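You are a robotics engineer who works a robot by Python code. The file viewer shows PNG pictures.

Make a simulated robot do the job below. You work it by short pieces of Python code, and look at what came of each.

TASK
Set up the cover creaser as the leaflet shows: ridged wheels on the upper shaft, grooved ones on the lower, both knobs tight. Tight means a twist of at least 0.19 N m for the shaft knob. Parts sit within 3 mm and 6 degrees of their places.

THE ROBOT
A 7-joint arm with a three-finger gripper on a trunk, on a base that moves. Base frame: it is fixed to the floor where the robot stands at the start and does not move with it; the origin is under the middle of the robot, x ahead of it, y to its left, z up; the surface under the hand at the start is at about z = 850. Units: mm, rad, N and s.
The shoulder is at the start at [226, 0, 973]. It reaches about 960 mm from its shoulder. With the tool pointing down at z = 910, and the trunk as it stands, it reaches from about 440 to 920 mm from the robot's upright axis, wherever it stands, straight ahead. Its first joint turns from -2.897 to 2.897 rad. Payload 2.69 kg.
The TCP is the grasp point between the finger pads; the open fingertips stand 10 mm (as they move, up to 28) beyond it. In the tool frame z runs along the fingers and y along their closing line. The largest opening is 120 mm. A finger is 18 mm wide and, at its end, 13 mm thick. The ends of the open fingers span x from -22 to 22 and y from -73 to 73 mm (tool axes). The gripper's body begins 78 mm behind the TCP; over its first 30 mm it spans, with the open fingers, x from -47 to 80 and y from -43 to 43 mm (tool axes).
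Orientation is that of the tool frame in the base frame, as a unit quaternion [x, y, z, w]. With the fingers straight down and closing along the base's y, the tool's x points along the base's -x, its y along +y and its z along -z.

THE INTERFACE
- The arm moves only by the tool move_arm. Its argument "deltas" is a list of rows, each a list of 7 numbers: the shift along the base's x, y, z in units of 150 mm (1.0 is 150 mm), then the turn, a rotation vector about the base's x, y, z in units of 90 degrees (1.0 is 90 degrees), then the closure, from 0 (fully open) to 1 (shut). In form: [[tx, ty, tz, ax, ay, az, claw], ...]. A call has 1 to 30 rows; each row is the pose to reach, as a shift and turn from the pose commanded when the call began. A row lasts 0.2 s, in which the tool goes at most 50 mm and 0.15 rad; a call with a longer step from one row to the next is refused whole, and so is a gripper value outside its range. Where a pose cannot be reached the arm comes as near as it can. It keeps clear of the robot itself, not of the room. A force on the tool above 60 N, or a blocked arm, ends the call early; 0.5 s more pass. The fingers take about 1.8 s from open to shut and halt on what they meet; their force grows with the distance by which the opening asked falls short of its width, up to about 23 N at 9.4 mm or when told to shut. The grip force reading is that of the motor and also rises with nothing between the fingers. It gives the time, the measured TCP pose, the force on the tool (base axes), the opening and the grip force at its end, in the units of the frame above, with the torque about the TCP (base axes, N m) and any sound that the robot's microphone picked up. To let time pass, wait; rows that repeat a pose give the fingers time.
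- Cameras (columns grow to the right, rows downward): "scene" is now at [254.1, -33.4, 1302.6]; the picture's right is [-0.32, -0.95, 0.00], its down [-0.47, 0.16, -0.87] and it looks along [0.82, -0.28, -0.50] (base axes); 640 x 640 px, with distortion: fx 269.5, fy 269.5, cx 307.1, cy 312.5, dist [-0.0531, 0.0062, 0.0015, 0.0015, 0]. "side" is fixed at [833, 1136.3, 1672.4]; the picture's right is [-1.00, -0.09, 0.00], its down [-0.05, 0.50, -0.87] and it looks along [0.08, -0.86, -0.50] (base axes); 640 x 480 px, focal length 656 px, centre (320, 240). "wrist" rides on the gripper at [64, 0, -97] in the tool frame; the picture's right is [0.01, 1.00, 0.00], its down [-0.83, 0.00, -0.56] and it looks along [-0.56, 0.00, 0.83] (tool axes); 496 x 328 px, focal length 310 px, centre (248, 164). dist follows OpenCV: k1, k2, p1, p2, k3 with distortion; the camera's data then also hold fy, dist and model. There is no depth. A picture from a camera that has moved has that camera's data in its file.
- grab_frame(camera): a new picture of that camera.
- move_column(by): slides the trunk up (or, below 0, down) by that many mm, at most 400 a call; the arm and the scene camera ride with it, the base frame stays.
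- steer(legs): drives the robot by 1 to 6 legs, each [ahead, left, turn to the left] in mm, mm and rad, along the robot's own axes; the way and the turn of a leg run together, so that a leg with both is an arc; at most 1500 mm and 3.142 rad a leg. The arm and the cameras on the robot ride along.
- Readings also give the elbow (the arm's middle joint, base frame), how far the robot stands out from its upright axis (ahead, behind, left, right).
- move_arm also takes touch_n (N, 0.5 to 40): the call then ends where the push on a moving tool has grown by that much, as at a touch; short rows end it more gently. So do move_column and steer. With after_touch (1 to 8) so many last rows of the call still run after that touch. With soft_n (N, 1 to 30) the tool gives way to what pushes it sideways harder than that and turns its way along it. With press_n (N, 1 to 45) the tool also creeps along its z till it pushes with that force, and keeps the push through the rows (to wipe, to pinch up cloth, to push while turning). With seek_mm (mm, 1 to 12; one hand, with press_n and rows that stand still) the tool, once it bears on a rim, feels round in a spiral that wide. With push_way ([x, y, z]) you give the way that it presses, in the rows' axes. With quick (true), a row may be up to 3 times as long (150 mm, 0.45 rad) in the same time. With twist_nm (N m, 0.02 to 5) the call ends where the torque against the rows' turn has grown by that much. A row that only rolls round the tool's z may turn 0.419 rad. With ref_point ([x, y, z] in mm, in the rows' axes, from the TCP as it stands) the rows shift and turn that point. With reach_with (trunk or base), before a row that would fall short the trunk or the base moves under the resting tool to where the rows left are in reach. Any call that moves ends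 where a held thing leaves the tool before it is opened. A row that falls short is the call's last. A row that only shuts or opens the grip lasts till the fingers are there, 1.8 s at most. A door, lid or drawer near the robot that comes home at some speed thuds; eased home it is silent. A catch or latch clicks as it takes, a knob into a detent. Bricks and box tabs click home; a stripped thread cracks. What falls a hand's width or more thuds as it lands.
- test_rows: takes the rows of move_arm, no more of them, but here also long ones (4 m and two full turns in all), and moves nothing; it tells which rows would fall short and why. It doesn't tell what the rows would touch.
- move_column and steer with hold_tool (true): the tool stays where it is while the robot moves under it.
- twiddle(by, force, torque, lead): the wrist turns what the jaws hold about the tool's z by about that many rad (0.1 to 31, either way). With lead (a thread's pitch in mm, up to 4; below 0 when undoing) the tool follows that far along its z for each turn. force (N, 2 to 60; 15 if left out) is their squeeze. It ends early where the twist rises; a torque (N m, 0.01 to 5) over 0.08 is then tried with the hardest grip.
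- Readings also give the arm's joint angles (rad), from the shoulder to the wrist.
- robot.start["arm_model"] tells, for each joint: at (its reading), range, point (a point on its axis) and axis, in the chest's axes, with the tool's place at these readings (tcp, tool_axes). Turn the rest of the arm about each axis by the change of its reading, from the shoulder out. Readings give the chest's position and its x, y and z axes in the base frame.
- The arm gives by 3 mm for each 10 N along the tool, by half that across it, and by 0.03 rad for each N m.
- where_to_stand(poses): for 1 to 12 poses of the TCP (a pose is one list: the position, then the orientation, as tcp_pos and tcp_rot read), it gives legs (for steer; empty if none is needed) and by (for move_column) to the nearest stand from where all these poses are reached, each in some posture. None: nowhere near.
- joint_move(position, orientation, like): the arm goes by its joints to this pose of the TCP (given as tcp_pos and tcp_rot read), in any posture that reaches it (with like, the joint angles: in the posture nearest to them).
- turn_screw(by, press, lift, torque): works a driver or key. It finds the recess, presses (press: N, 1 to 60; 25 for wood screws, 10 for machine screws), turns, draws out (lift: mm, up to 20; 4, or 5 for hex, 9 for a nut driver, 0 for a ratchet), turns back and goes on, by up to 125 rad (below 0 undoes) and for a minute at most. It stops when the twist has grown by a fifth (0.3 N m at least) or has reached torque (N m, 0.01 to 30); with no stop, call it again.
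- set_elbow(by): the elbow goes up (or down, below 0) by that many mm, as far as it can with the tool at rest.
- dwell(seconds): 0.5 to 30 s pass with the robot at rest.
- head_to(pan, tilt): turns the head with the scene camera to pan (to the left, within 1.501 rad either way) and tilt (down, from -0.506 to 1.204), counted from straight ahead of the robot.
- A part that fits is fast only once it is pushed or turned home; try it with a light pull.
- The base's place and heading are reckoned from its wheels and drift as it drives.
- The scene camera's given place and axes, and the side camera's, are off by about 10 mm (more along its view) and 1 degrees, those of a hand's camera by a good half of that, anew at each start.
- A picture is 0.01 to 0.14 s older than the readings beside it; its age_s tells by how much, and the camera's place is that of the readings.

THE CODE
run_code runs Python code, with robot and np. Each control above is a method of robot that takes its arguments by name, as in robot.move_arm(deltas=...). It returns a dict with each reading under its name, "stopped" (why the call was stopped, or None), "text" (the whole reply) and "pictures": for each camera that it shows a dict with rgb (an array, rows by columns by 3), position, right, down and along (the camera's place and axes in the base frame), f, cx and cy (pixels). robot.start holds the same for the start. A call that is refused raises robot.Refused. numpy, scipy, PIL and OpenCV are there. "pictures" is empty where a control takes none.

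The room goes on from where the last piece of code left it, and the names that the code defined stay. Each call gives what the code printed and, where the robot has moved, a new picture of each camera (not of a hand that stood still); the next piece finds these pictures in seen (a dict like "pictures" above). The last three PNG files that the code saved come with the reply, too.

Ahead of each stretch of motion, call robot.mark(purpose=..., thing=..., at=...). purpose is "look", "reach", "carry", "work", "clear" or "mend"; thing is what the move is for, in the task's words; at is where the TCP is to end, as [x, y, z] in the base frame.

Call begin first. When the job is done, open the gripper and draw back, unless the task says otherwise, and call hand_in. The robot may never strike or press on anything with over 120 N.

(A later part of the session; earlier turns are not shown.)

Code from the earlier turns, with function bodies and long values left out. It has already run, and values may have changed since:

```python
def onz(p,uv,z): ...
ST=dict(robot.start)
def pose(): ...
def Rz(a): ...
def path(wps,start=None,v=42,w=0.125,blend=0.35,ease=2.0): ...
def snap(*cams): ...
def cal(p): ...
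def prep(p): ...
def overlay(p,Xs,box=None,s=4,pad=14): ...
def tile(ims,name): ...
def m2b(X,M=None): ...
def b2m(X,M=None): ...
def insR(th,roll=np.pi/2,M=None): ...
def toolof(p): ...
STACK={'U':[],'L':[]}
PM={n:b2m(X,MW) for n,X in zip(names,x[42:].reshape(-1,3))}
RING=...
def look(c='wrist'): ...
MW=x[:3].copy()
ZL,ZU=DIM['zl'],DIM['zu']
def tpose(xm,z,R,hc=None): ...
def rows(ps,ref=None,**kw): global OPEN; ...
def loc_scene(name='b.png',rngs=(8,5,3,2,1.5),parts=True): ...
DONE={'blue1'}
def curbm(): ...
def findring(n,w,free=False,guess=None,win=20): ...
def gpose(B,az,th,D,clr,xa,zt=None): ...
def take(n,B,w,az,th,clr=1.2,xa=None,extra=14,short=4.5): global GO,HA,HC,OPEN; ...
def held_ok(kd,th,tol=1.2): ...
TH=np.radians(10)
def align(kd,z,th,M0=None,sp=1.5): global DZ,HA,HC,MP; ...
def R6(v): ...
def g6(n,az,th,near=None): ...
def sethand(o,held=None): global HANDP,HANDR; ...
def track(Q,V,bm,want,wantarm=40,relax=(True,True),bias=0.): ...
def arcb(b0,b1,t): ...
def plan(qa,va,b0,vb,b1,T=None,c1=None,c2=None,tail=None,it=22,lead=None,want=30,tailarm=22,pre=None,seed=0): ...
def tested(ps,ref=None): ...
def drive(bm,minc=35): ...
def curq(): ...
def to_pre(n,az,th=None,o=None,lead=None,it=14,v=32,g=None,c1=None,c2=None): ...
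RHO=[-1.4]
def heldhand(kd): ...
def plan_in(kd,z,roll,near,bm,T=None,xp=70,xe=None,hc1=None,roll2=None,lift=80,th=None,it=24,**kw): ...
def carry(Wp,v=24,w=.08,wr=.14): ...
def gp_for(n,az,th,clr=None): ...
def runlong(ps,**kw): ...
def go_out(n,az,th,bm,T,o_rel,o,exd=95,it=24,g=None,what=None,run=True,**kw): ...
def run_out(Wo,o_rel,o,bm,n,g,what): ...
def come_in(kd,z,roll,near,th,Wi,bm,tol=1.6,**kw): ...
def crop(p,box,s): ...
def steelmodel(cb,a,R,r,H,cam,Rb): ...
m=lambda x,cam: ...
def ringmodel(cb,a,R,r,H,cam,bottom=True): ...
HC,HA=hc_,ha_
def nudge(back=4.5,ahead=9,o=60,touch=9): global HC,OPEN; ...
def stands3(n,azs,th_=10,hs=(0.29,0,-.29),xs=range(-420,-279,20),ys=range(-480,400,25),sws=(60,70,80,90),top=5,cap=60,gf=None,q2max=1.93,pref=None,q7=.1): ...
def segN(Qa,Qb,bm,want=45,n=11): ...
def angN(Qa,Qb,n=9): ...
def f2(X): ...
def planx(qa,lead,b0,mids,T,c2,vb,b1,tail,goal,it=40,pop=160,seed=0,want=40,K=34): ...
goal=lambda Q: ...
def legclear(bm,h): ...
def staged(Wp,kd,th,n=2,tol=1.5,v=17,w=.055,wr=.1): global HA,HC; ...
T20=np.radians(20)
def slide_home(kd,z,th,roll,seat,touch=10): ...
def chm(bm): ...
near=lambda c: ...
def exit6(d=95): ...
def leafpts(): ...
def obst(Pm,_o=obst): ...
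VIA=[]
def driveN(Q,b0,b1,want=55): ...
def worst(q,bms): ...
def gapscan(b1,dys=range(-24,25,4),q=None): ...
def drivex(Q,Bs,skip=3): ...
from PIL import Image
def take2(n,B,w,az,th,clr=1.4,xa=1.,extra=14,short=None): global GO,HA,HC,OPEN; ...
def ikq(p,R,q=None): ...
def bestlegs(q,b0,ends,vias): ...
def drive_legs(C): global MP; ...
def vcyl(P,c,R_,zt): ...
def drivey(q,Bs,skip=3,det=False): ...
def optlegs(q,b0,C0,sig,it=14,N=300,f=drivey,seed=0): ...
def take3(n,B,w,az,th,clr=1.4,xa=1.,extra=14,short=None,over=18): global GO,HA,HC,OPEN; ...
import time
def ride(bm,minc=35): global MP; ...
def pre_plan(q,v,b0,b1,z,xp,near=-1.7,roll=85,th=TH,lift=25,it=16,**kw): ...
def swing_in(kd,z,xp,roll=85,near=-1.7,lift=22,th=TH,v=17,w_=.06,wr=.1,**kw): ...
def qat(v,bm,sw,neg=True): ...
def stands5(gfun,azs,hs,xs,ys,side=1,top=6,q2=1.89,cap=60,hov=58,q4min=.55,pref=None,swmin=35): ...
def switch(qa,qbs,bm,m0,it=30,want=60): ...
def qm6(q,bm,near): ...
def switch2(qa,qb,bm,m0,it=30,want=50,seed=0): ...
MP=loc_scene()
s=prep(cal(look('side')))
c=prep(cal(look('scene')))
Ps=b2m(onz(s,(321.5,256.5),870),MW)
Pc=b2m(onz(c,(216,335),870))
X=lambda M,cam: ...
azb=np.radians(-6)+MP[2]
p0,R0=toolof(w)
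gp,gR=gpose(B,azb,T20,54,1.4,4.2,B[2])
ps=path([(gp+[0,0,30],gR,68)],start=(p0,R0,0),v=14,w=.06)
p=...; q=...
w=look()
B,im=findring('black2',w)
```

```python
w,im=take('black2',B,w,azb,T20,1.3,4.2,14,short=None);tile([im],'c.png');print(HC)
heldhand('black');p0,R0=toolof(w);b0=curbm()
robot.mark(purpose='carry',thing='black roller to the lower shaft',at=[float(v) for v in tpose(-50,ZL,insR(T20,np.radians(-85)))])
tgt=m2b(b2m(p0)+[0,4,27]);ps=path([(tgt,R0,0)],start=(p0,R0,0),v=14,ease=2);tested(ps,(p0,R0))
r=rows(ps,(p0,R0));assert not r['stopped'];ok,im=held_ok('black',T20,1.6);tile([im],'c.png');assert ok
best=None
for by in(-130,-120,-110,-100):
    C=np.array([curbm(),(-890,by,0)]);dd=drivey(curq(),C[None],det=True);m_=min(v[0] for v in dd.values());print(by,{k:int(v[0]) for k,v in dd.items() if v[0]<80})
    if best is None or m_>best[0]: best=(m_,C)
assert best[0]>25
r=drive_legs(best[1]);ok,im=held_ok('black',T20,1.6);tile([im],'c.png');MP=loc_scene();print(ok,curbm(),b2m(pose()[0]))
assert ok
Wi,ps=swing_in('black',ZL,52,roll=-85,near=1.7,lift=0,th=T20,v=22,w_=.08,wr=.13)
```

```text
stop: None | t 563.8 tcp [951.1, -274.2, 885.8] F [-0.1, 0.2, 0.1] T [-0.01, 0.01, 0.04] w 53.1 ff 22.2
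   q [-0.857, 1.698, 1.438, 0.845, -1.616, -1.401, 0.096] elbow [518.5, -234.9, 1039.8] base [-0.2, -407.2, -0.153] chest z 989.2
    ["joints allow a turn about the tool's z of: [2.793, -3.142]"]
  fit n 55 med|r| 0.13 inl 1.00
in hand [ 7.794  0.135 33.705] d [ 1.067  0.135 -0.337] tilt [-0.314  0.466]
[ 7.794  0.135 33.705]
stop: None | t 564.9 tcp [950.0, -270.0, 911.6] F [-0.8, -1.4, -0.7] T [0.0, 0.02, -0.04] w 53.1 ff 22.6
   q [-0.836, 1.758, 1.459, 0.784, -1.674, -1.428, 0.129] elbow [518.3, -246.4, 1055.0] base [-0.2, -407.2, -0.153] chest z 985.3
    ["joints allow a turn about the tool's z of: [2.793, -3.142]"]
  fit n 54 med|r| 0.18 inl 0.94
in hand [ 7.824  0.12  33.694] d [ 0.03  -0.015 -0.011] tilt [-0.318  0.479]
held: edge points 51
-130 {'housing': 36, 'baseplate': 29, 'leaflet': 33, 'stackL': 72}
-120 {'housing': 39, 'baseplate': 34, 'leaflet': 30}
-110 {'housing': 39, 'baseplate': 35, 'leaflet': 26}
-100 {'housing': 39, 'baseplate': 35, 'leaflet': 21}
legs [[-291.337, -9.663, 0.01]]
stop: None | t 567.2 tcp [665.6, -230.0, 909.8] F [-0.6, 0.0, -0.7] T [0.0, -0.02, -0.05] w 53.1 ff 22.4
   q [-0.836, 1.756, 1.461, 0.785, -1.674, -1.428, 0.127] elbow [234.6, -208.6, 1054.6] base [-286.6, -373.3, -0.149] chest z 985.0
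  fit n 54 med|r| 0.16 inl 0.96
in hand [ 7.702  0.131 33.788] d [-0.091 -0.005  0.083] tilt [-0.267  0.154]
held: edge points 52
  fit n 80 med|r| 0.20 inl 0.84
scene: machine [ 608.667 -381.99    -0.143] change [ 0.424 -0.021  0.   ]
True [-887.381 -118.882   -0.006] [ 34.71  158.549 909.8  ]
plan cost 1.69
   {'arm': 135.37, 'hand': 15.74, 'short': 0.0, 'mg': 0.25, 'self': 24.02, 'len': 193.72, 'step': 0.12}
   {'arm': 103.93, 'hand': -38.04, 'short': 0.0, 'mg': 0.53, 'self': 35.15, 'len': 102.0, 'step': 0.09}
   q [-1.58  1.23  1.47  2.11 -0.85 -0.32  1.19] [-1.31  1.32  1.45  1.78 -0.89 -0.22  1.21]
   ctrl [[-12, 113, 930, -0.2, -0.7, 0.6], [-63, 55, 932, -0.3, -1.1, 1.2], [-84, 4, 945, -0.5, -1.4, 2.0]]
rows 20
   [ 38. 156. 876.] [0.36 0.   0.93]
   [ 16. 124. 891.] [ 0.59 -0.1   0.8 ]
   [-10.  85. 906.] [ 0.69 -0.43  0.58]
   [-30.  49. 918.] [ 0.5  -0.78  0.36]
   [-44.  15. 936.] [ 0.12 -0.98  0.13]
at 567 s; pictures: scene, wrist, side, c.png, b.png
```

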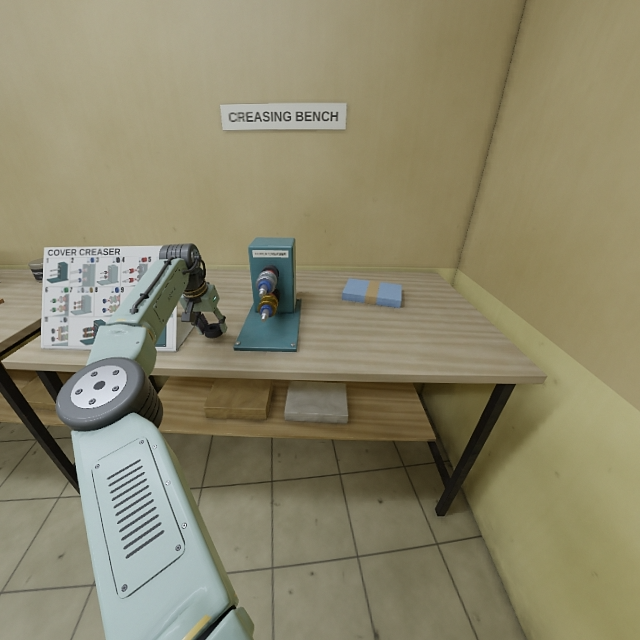

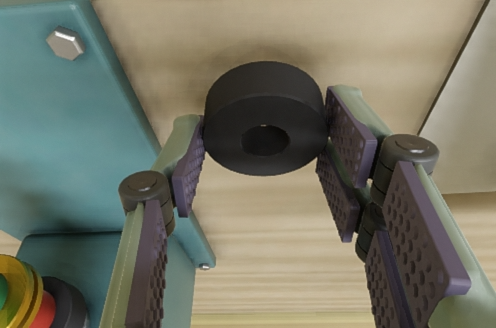

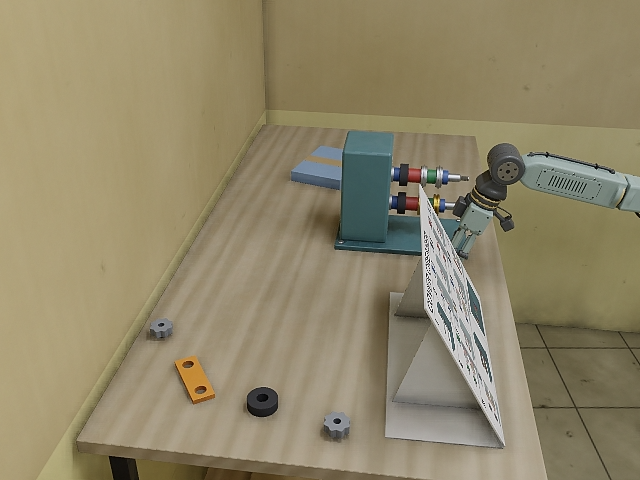

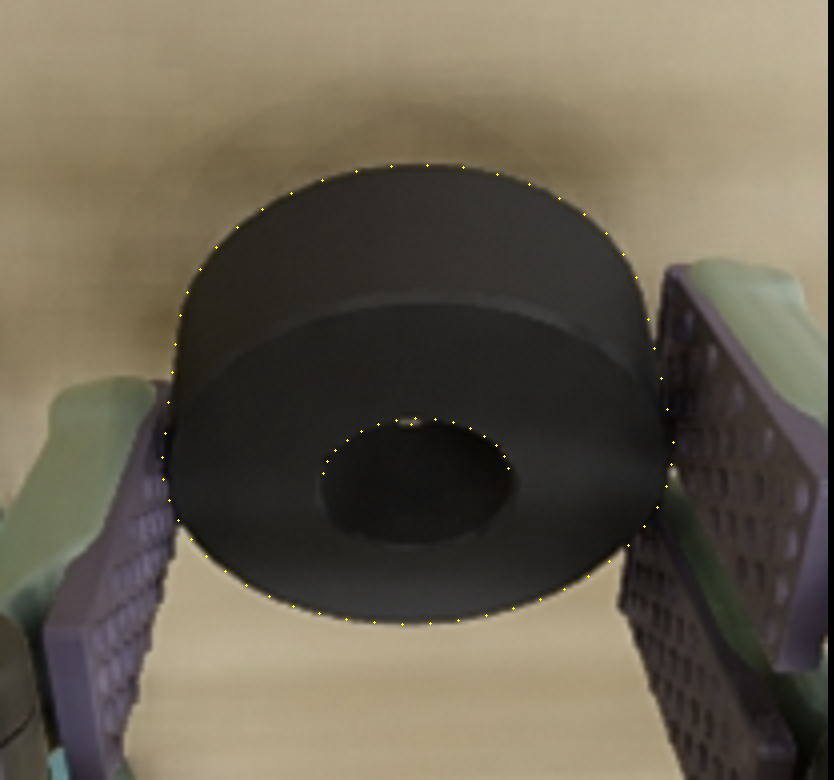

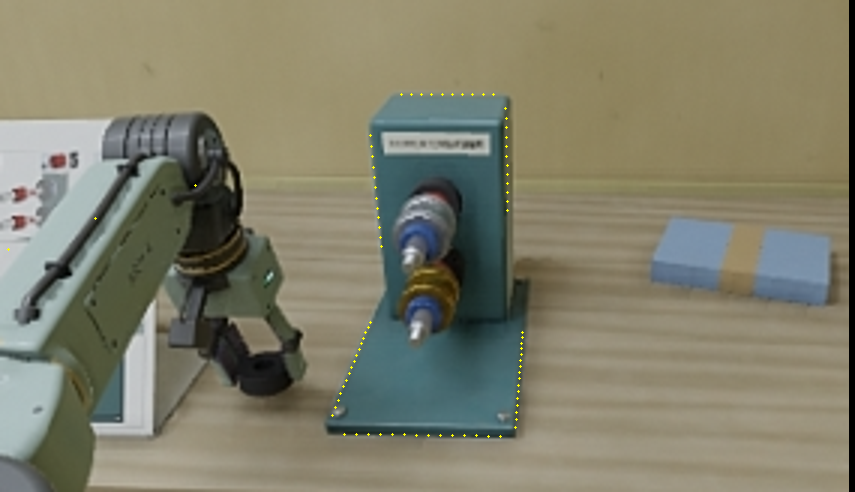

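```python
tested(ps);r=rows(ps);RHO[0]=Wi[0][-1][5];assert not r['stopped']
w=align('black',ZL,T20,sp=3)
```

```text
stop: None | t 572.0 tcp [526.0, -365.0, 944.8] F [-0.6, 0.0, -0.3] T [-0.01, 0.04, 0.0] w 52.3 ff 21.0
   q [-1.581, 1.23, 1.468, 2.131, -0.833, -0.333, 1.171] elbow [17.3, -74.1, 868.9] base [-287.4, -370.4, -0.147] chest z 984.9
    ["joints allow a turn about the tool's z of: [4.189, -5.061]"]
  fit n 57 med|r| 0.13 inl 0.95
in hand [ 7.464  0.023 34.259] d [-0.33  -0.112  0.554] tilt [ 0.463 -1.156]
  fit n 81 med|r| 0.28 inl 0.84
machine [ 608.127 -384.256   -0.143   -0.13 ] change [-0.539 -2.266 -0.   ]
ring face [-50.925   0.497  -0.001]
at 572 s; pictures: scene, wrist, side, a.png, b.png
```

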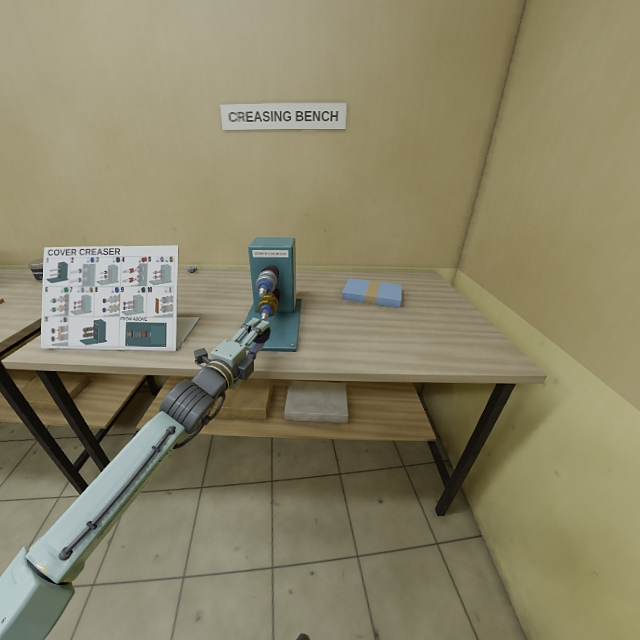

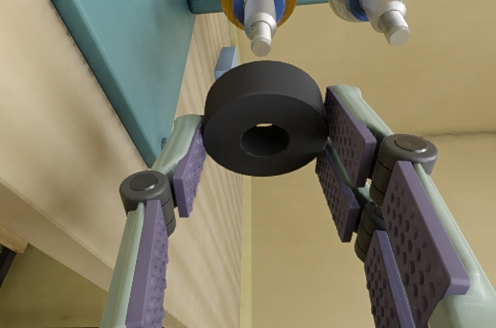

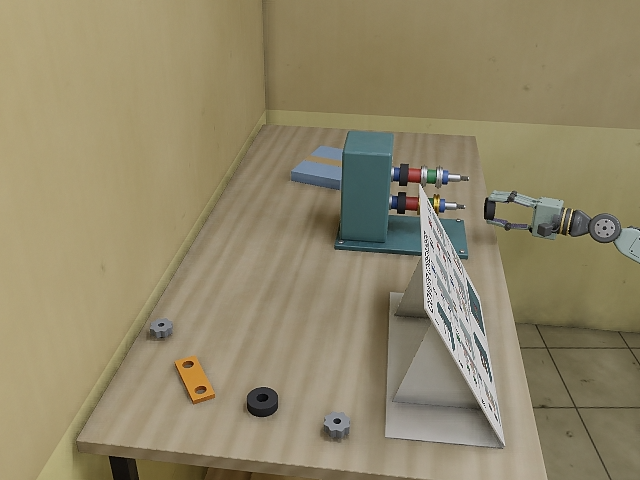

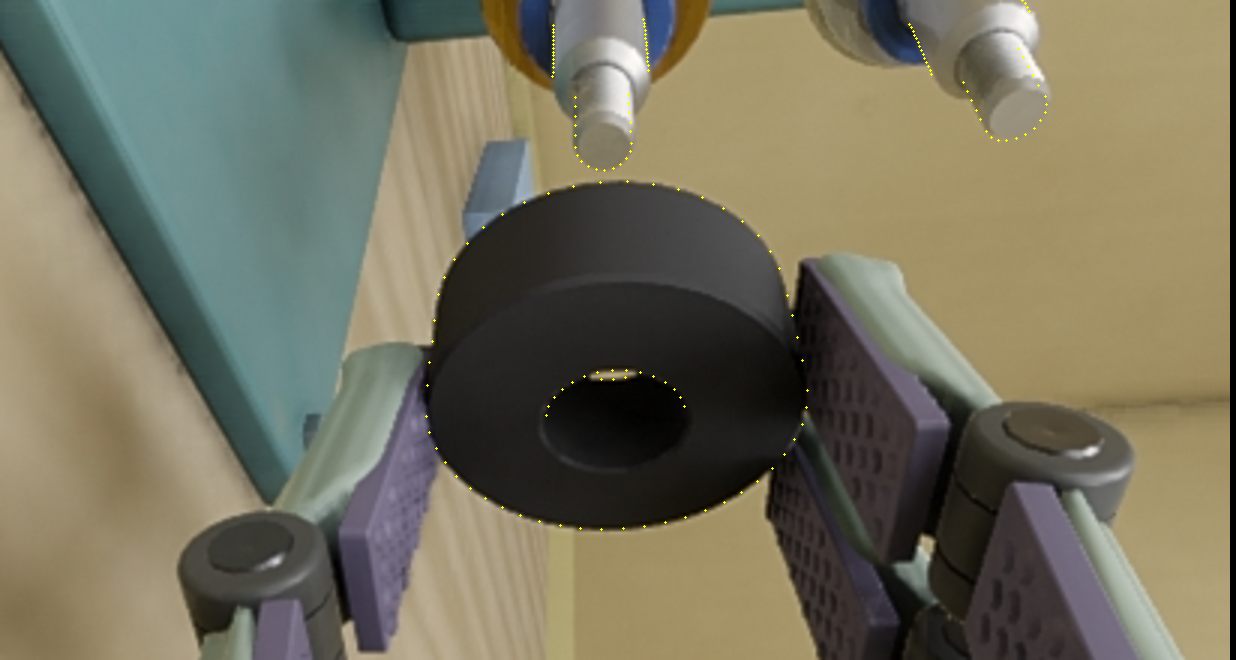

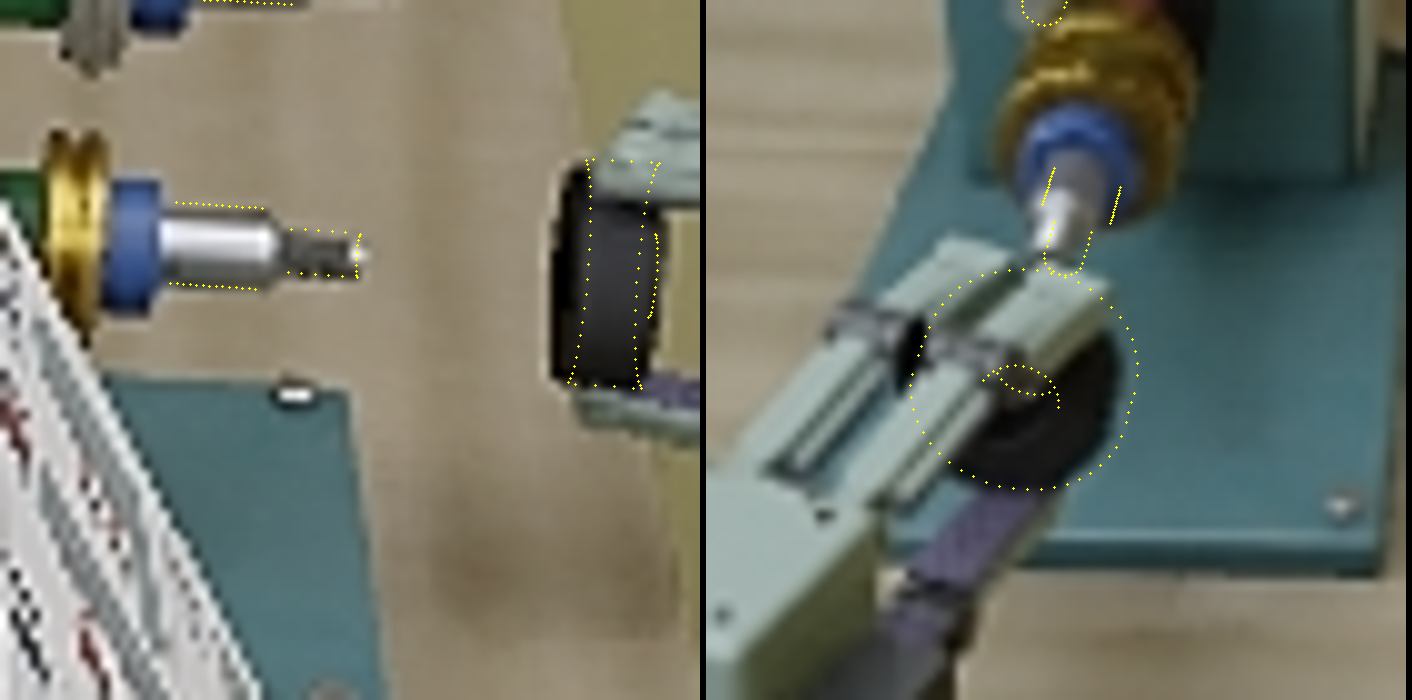

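```python
thx=T20-np.radians(1.3);r,xm=slide_home('black',ZL,thx,-85,47.5)
```

```text
stop: stopped in row 19: the force on the tool changed by as much as was asked; the commanded pose now lies on the row's line, as far along as the tool got | t 578.2 tcp [621.1, -381.4, 944.9] F [-1.8, 0.5, -0.2] T [-0.02, 0.02, -0.03] w 52.3 ff 21.9
   q [-1.318, 1.26, 1.415, 1.833, -0.801, -0.279, 1.164] elbow [100.2, -99.4, 880.1] base [-287.3, -370.4, -0.147] chest z 984.9
    ["joints allow a turn about the tool's z of: [4.363, -5.236]", "stopped in row 19: the force on the tool changed by as much as was asked; the commanded pose now lies on the row's line, as far along as the tool got"]
ring face at 47.3
at 578 s; pictures: scene, wrist, side, b.png
```

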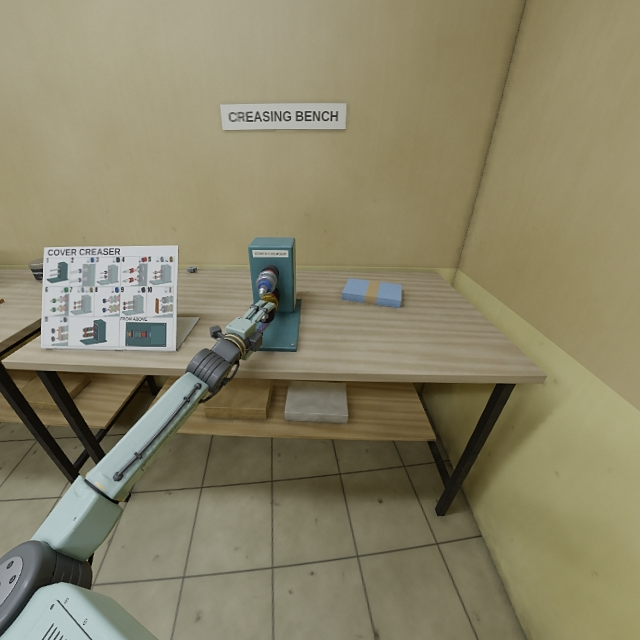

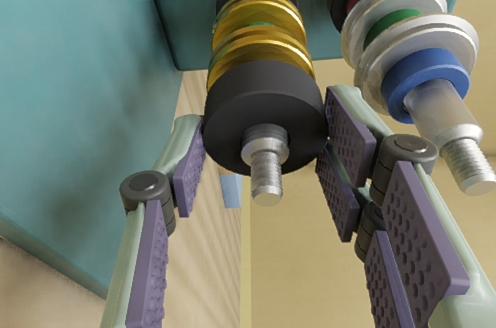

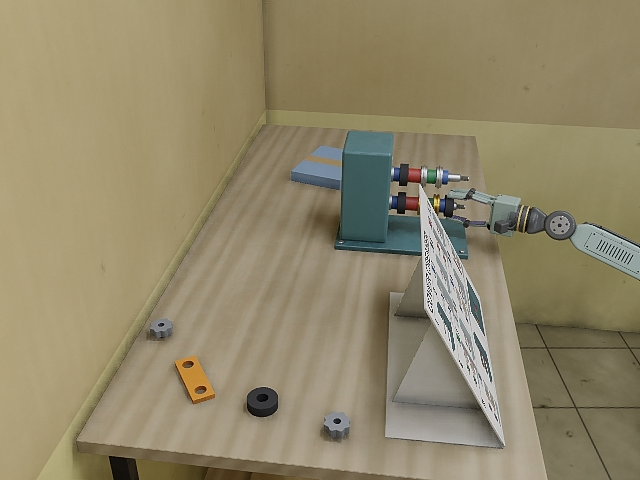

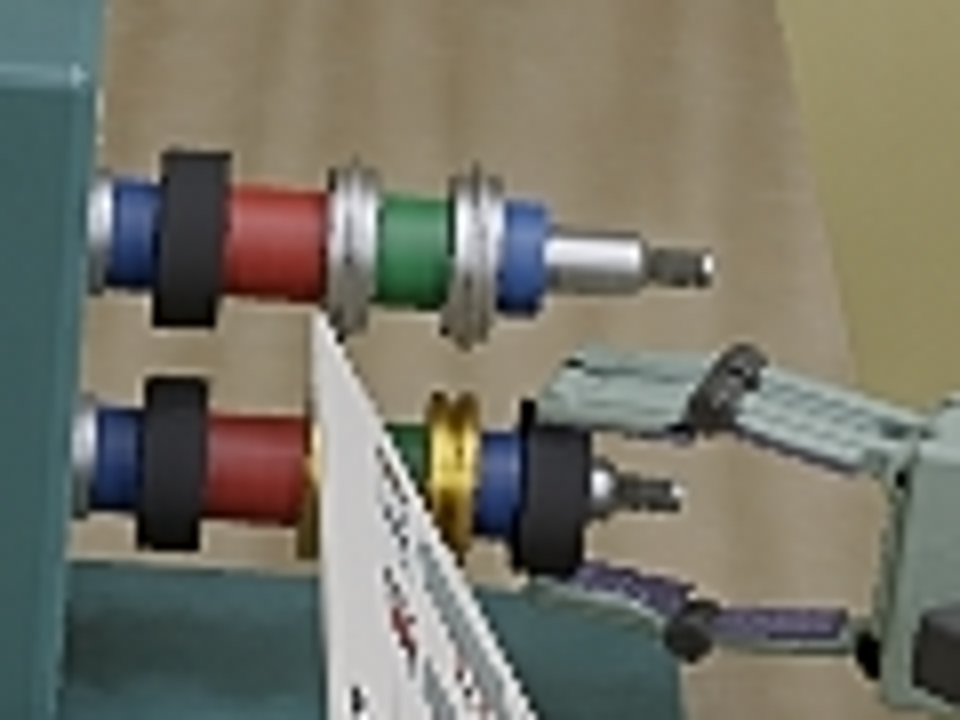

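```python
STACK['L'].append((20,27))
c=prep(cal(look('scene')));bn=curbm();czn=ST['chest position'][2]
def scene_at(bm,cz):
    d=dict(c);A=Rz(bm[2]-bn[2]);pm=b2m(c['position'])-np.r_[bn[:2],0];d['position']=m2b(A@pm+np.r_[bm[:2],cz-czn])
    for k in('right','down','along'): d[k]=A@np.array(c[k])
    return d
d=scene_at((-854.7,61.5,-.002),1006)
for nm,uv,z in(('nb leaflet base corner',(27,288),852),('nb leaflet base',(3,300),852),('rod end',(37,310),855),('tin',(76,287),850),('nb table corner',(20,378),850),('our corner',(52,375),850),('leaflet front left',(92,363),851)): print(nm,b2m(onz(d,uv,z)).round())
d=scene_at((-821.2,-284.7,.151),989)
for nm,uv,z in(('nb leaflet base corner',(38,269),852),('nb leaflet front right',(2,281),852),('nb leaflet top right',(8,221),1114),('rod end',(34,289),855)): print(nm,b2m(onz(d,uv,z)).round())
d=scene_at((-387.8,212.6,-.003),1011)
for nm,uv,z in(('tin1 base',(60,350),850),('tin1 top',(55,317),905),('tin2',(10,352),850),('nb back corner',(130,326),850),('our back corner',(158,326),850)): print(nm,b2m(onz(d,uv,z)).round())
s=prep(cal(look('side')))
for nm,uv,z in(('black3',(262,396),870),('knobB',(337,420),870),('knobA',(161.5,324),870),('plate hole1',(188,364.5),858),('plate hole2',(200.5,390),858),('leaf base BL',(386,437),852),('leaf FL',(504,446),852),('table BL',(77,443),850)): print(nm,b2m(onz(s,uv,z),MW).round())
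Image.fromarray(crop(look('side'),(120,290,400,460),5)).save('b.png')
```

```text
nb leaflet base corner [ 482. 1379.  852.]
nb leaflet base [ 359. 1373.  852.]
rod end [ 268. 1121.  855.]
tin [ 497. 1140.  850.]
nb table corner [-95. 832. 850.]
our corner [-79. 750. 850.]
leaflet front left [-27. 670. 851.]
nb leaflet base corner [ 484. 1382.  852.]
nb leaflet front right [ 317. 1399.  852.]
nb leaflet top right [ 431. 1349. 1114.]
rod end [ 260. 1114.  855.]
tin1 base [503. 976. 850.]
tin1 top [ 610. 1060.  905.]
tin2 [ 487. 1135.  850.]
nb back corner [646. 831. 850.]
our back corner [648. 731. 850.]
black3 [365. 630. 870.]
knobB [233. 667. 870.]
knobA [601. 462. 870.]
plate hole1 [519. 557. 858.]
plate hole2 [477. 619. 858.]
leaf base BL [152. 675. 852.]
leaf FL [-35. 667. 852.]
table BL [639. 756. 850.]
at 578 s; pictures: b.png
```

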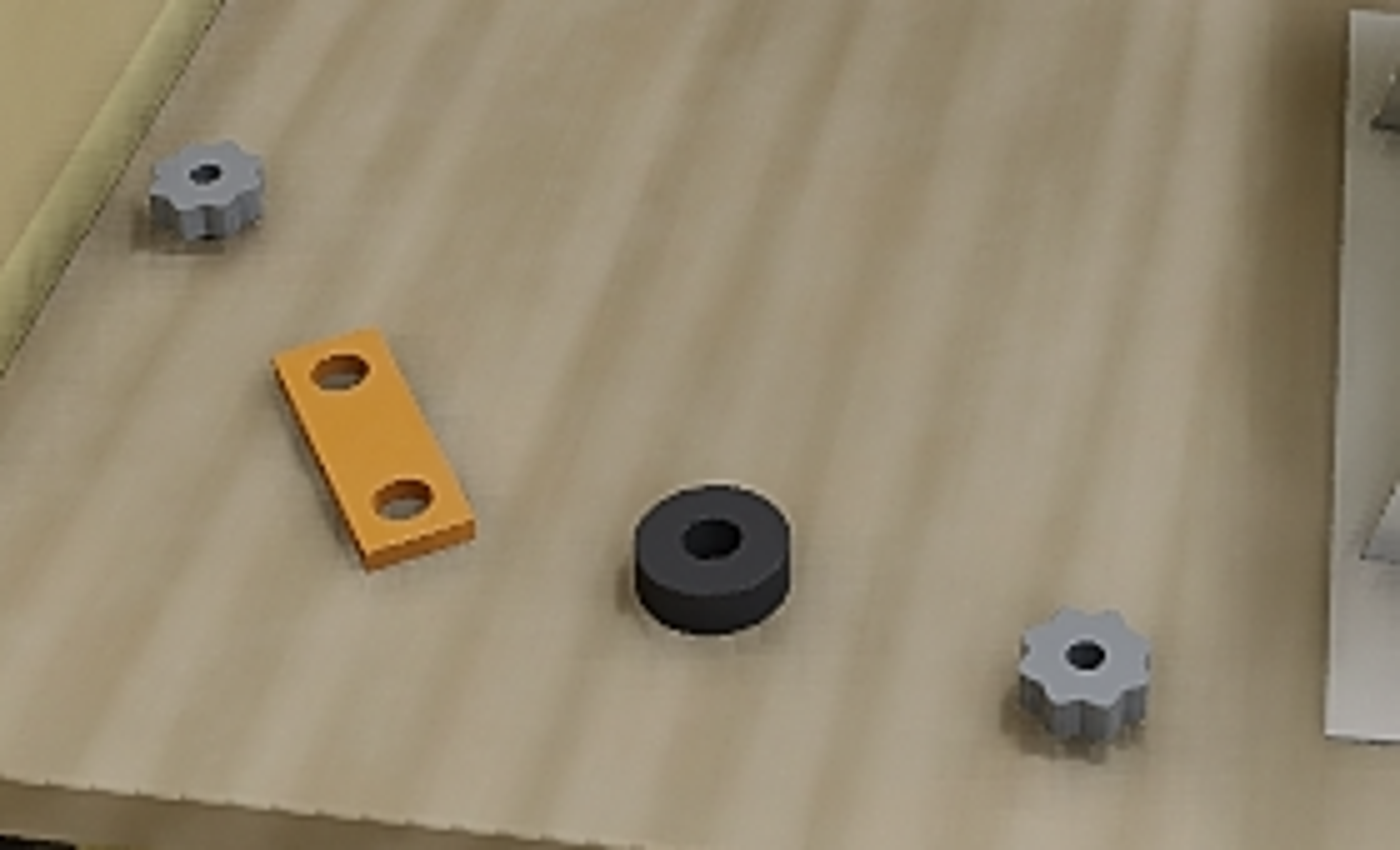

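```python
bb=np.array([-302.2,-303.4,.167])
for uv in((541,385),(568,448)):
    P=b2m(onz(s,uv,30),MW);print(P.round(),(Rz(-bb[2])@(P-np.r_[bb[:2],0])).round())
for nm,uv in(('our FL foot',(88,492)),('nb FR foot',(72,490)),('our FR foot',(441,514))): print(nm,b2m(onz(c,uv,0)).round())
d=scene_at((-854.7,61.5,-.002),1006)
for nm,uv in(('our FL foot',(162,513)),('nb FR foot',(122,509)),('our FR foot',(484,522))): print(nm,b2m(onz(d,uv,0)).round())
print(robot.start['text'][:1500])
Image.fromarray(crop(look('scene'),(0,330,320,640),4)).save('b.png')
```

```text
[-406. -445.   30.] [-126. -123.   30.]
[-446. -153.   30.] [-117.  172.   30.]
our FL foot [-10. 906.   0.]
nb FR foot [ -7. 990.   0.]
our FR foot [ -60. -705.    0.]
our FL foot [-37. 701.   0.]
nb FR foot [-31. 891.   0.]
our FR foot [ -51. -714.    0.]
time: 0.0
tcp_pos: [570.9, -54.0, 1000.6]
tcp_rot: [0.0, 1.0, 0.0, 0.0]
ft_force: [0.2, 0.1, -0.5]
ft_torque: [-0.01, 0.0, 0.02]
width: 120.1
finger_force: 0.0
joint angles: [-0.93, 1.848, 0.979, 2.039, 1.025, 1.934, 1.843]
elbow: [452.7, 255.5, 1089.3]
trunk travel left (down, up): [-550.0, 63.0]
robot x, y, heading: [3.5, -0.2, 0.003]
stands out: [619.0, 306.0, 324.0, 306.0]
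chest position: [125.2, -0.8, 972.1]
chest axes: [[1.0, 0.0, 0.0], [0.0, 1.0, 0.0], [0.0, 0.0, 1.0]]
head pan, tilt: [-0.328, 0.518]
at 578 s; pictures: b.png
```

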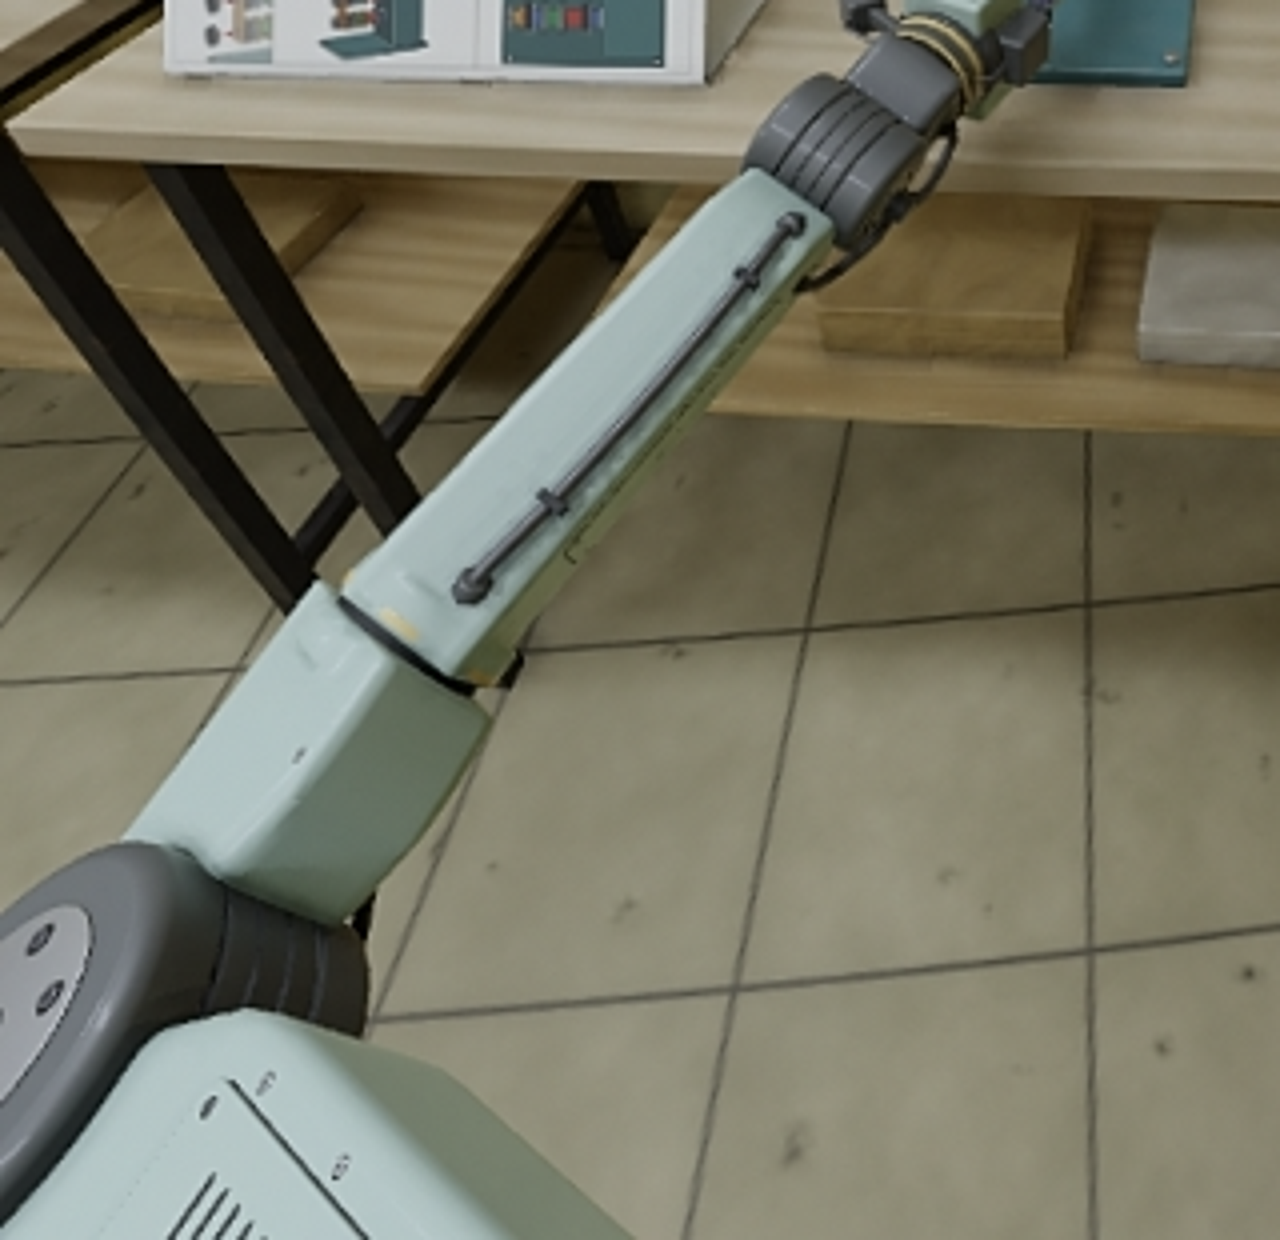

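```python
PM['black3']=np.array([365.,628.,868.]);PM['knobB']=np.array([233.,667.,872.]);PM['knobA']=np.array([601.,461.,872.]);PM['plate']=np.array([498.,586.,858.])
print(RING['plate'],RING['knob']);sethand(68)
t0=time.time()
print('black3');o=stands5(lambda az:g6('black3',az,TH),(-80,-55,-30),(0,-.2),range(-540,-299,40),range(560,1000,40),1,6,cap=80)
sethand(55)
print('knobB');o=stands5(lambda az:g6('knobB',az,TH),(-110,-90,-60),(0,-.2),range(-620,-299,40),range(480,1000,40),1,4,cap=80)
print('plate');o=stands5(lambda az:g6('plate',az,TH),(-56,),(0,-.2),range(-460,-289,20),range(560,1000,30),1,4,cap=80)
for t in(10,25):
    print('knobA',t);o=stands5(lambda az:g6('knobA',az,np.radians(t)),(-60,-45,-30),(0,-.2),range(-350,-269,20),range(560,900,20),1,3,cap=80,q4min=.45)
print(time.time()-t0)
```

```text
(16, 10, 6) (21, 5, 20)
black3
az,h,bx,by,sw (-55, -0.2, -420, 720, 85) arm 108 (14) hand 103 [-1.    1.87  1.39  1.53 -1.9  -1.58  0.17]
az,h,bx,by,sw (-55, -0.2, -380, 760, 85) arm 102 (2) hand 103 [-1.01  1.87  1.35  1.69 -1.9  -1.57  0.02]
az,h,bx,by,sw (-55, -0.2, -380, 720, 85) arm 102 (2) hand 103 [-1.09  1.87  1.35  1.69 -1.91 -1.57  0.1 ]
az,h,bx,by,sw (-55, -0.2, -380, 680, 85) arm 94 (3) hand 103 [-1.17  1.87  1.35  1.69 -1.93 -1.57  0.18]
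az,h,bx,by,sw (-55, -0.2, -380, 640, 85) arm 87 (4) hand 103 [-1.24  1.87  1.36  1.67 -1.94 -1.58  0.26]
az,h,bx,by,sw (-55, -0.2, -420, 960, 85) arm 104 (2) hand 103 [-0.45  1.87  1.45  1.29 -1.8  -1.59 -0.12]
knobB
az,h,bx,by,sw (-110, 0, -540, 760, 85) arm 74 (12) hand 41 [-0.65  1.87  1.43  1.38 -2.   -1.69  1.13]
az,h,bx,by,sw (-110, -0.2, -460, 720, 85) arm 74 (21) hand 41 [-1.18  1.87  1.35  1.69 -2.06 -1.67  1.13]
az,h,bx,by,sw (-110, -0.2, -580, 920, 85) arm 74 (21) hand 42 [-0.49  1.86  1.5   1.03 -1.95 -1.7   1.12]
az,h,bx,by,sw (-110, -0.2, -500, 760, 85) arm 74 (21) hand 41 [-1.02  1.87  1.39  1.54 -2.03 -1.68  1.12]
plate
az,h,bx,by,sw (-56, 0, -400, 800, 80) arm 85 (9) hand 104 [-0.15  1.89  1.63  0.78 -1.89 -1.59  0.33]
az,h,bx,by,sw (-56, 0, -380, 770, 85) arm 102 (2) hand 104 [-0.3   1.86  1.51  0.99 -1.83 -1.61  0.25]
az,h,bx,by,sw (-56, 0, -380, 740, 85) arm 88 (4) hand 104 [-0.37  1.86  1.5   1.03 -1.84 -1.61  0.28]
az,h,bx,by,sw (-56, 0, -380, 800, 85) arm 102 (2) hand 104 [-0.23  1.86  1.52  0.94 -1.82 -1.61  0.23]
knobA 10
az,h,bx,by,sw (-30, 0, -290, 780, 80) arm 31 (20) hand 19 [ 0.15  1.87  1.66  0.56 -1.78 -1.61 -0.19]
az,h,bx,by,sw (-30, 0, -270, 820, 80) arm 30 (20) hand 19 [ 0.21  1.87  1.66  0.56 -1.77 -1.61 -0.25]
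az,h,bx,by,sw (-30, 0, -270, 800, 80) arm 30 (20) hand 19 [ 0.13  1.88  1.64  0.68 -1.77 -1.6  -0.29]
knobA 25
az,h,bx,by,sw (-30, -0.2, -310, 880, 80) arm 83 (20) hand 42 [-0.18  1.87  1.62  0.91 -1.66 -1.32 -0.43]
az,h,bx,by,sw (-30, -0.2, -310, 860, 80) arm 83 (20) hand 43 [-0.24  1.87  1.6   0.97 -1.66 -1.31 -0.43]
az,h,bx,by,sw (-30, 0, -290, 860, 80) arm 82 (20) hand 43 [ 0.03  1.87  1.6   0.98 -1.63 -1.33 -0.51]
14.868362426757812
at 578 s; pictures: none, as the robot has not moved
```

```python
bm=(-450,740,-.15);VIA[:]=[(-830,640,-.08)]
Wo,g=go_out('black3',-50,T20,bm,(-130,90,960,-.2,-.5,1.0),63,68,exd=50,run=False,it=28)
```

```text
plan cost 1.86
   {'arm': 116.42, 'hand': 7.95, 'short': 0.0, 'mg': 0.32, 'self': 34.86, 'len': 141.47, 'step': 0.08}
   {'drive': 55.06}
   {'arm': 80.26, 'hand': 57.45, 'short': 0.0, 'mg': 0.17, 'self': 28.14, 'len': 143.56, 'step': 0.04}
   {'arm': 107.3, 'hand': 2.95, 'short': 0.0, 'mg': 0.2, 'self': 42.82, 'len': 58.0, 'step': 0.04}
   q [-1.51  1.67  1.24  2.06 -1.41 -1.01  0.73] [-0.98  1.83  1.37  1.58 -1.86 -1.41  0.07] [-0.94  1.76  1.45  1.59 -1.78 -1.33  0.05]
   ctrl [[-35, 21, 946, -0.5, -1.5, 2.0], [-83, 30, 965, -0.3, -1.2, 1.8], [-122, 43, 978, -0.1, -0.9, 1.4]]
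   ctrl [[333, 719, 960, -0.2, -0.6, 1.3], [349, 647, 939, -0.3, -0.2, 0.9]]
at 578 s; pictures: none, as the robot has not moved
```

```python
run_out(Wo,63,68,bm,'black3',g,'black roller');VIA[:]=[]
print(b2m(pose()[0]),worst(curq(),[curbm()]))
```

```text
stop: None | t 581.0 tcp [494.0, -324.4, 978.4] F [0.1, 1.0, 0.6] T [-0.01, 0.01, -0.01] w 67.4 ff 0.1
   q [-1.513, 1.662, 1.23, 2.066, -1.41, -1.026, 0.724] elbow [40.6, -60.3, 1024.2] base [-287.4, -370.4, -0.147] chest z 984.9
    ["joints allow a turn about the tool's z of: [2.269, -4.189]"]
drive clearance 57
legs [[26.647, 755.823, -0.076], [366.09, 142.972, -0.07]]
stop: None | t 589.5 tcp [1041.4, 327.7, 978.3] F [0.6, 0.8, 1.0] T [0.01, 0.03, -0.01] w 67.4 ff 0.2
   q [-1.513, 1.662, 1.23, 2.068, -1.408, -1.026, 0.724] elbow [633.3, 658.2, 1031.4] base [266.2, 403.6, -0.301] chest z 983.7
  fit n 40 med|r| 0.11 inl 1.00
scene: machine [ 601.441 -391.033   -0.167] change [-6.686 -6.778 -0.025]
stand [-463.002  727.639   -0.134]
[314.005 782.012 978.3  ] {}
at 590 s; pictures: scene, wrist, side, b.png
```

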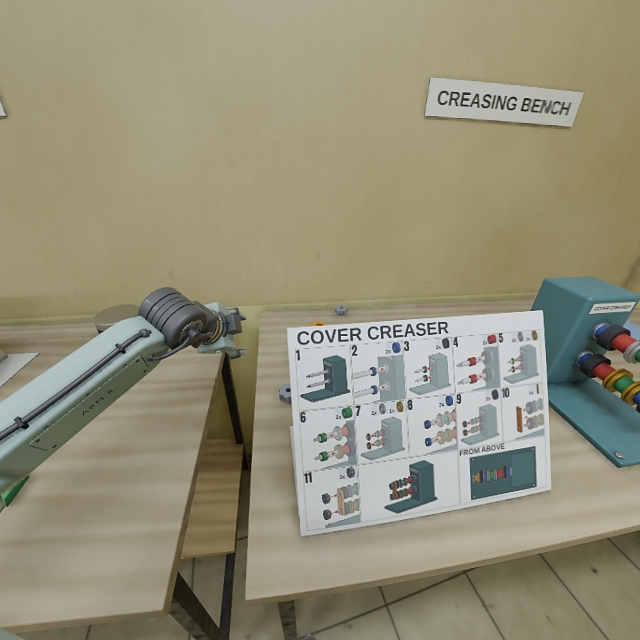

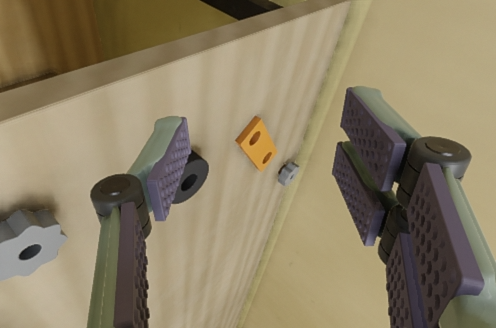

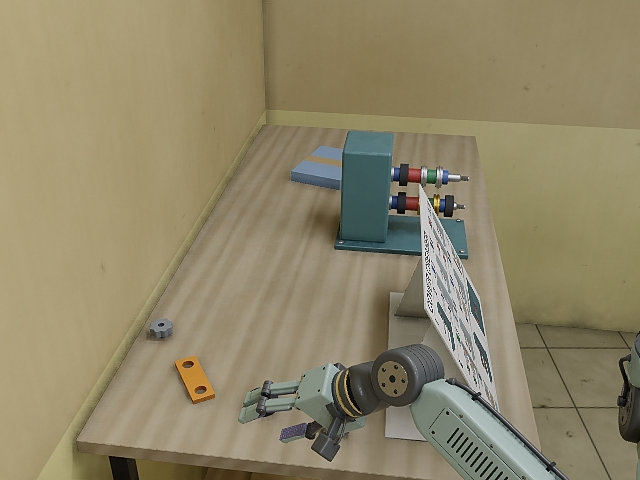

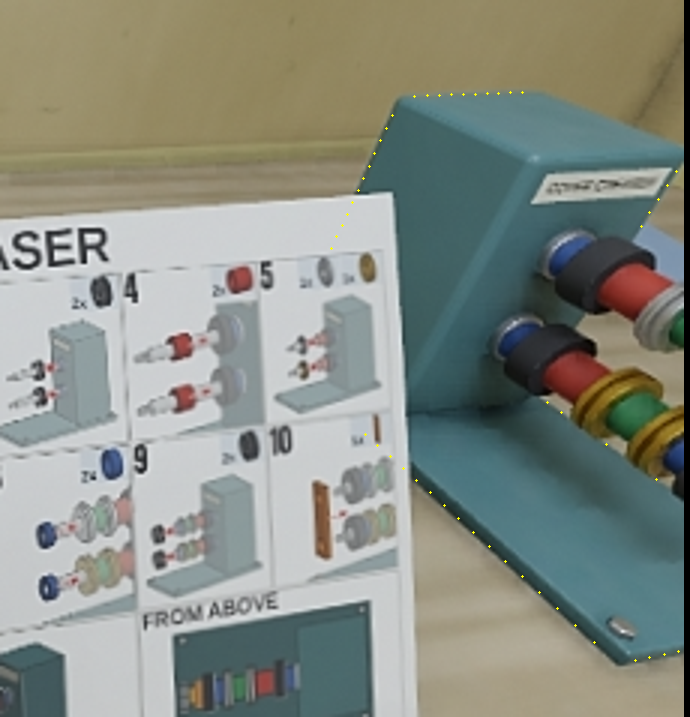

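```python
ims=[snap('scene')['rgb'].astype(float) for _ in range(6)];cc=dict(snap('scene'));cc['rgb']=np.mean(ims,0).astype(np.uint8)
Image.fromarray(crop(cc,(295,380,555,535),6)).save('a.png')
w=look();p=prep(cal(w))
for nm,uv,z in(('plate hole near',(255,138),858),('plate hole far',(267,158),858),('knobA',(291,173),872),('knobB hole',(31,252),872),('black3',(188,182),870)): print(nm,b2m(onz(p,uv,z)).round(1))
Image.fromarray(crop(w,(150,90,330,220),6)).save('b.png');WL1=w;MPL1=MP.copy()
```

```text
plate hole near [487.2 614.9 858. ]
plate hole far [530.1 550.8 858. ]
knobA [603.6 475.1 872. ]
knobB hole [237.2 669.8 872. ]
black3 [368.3 633.8 870. ]
at 590 s; pictures: a.png, b.png
```

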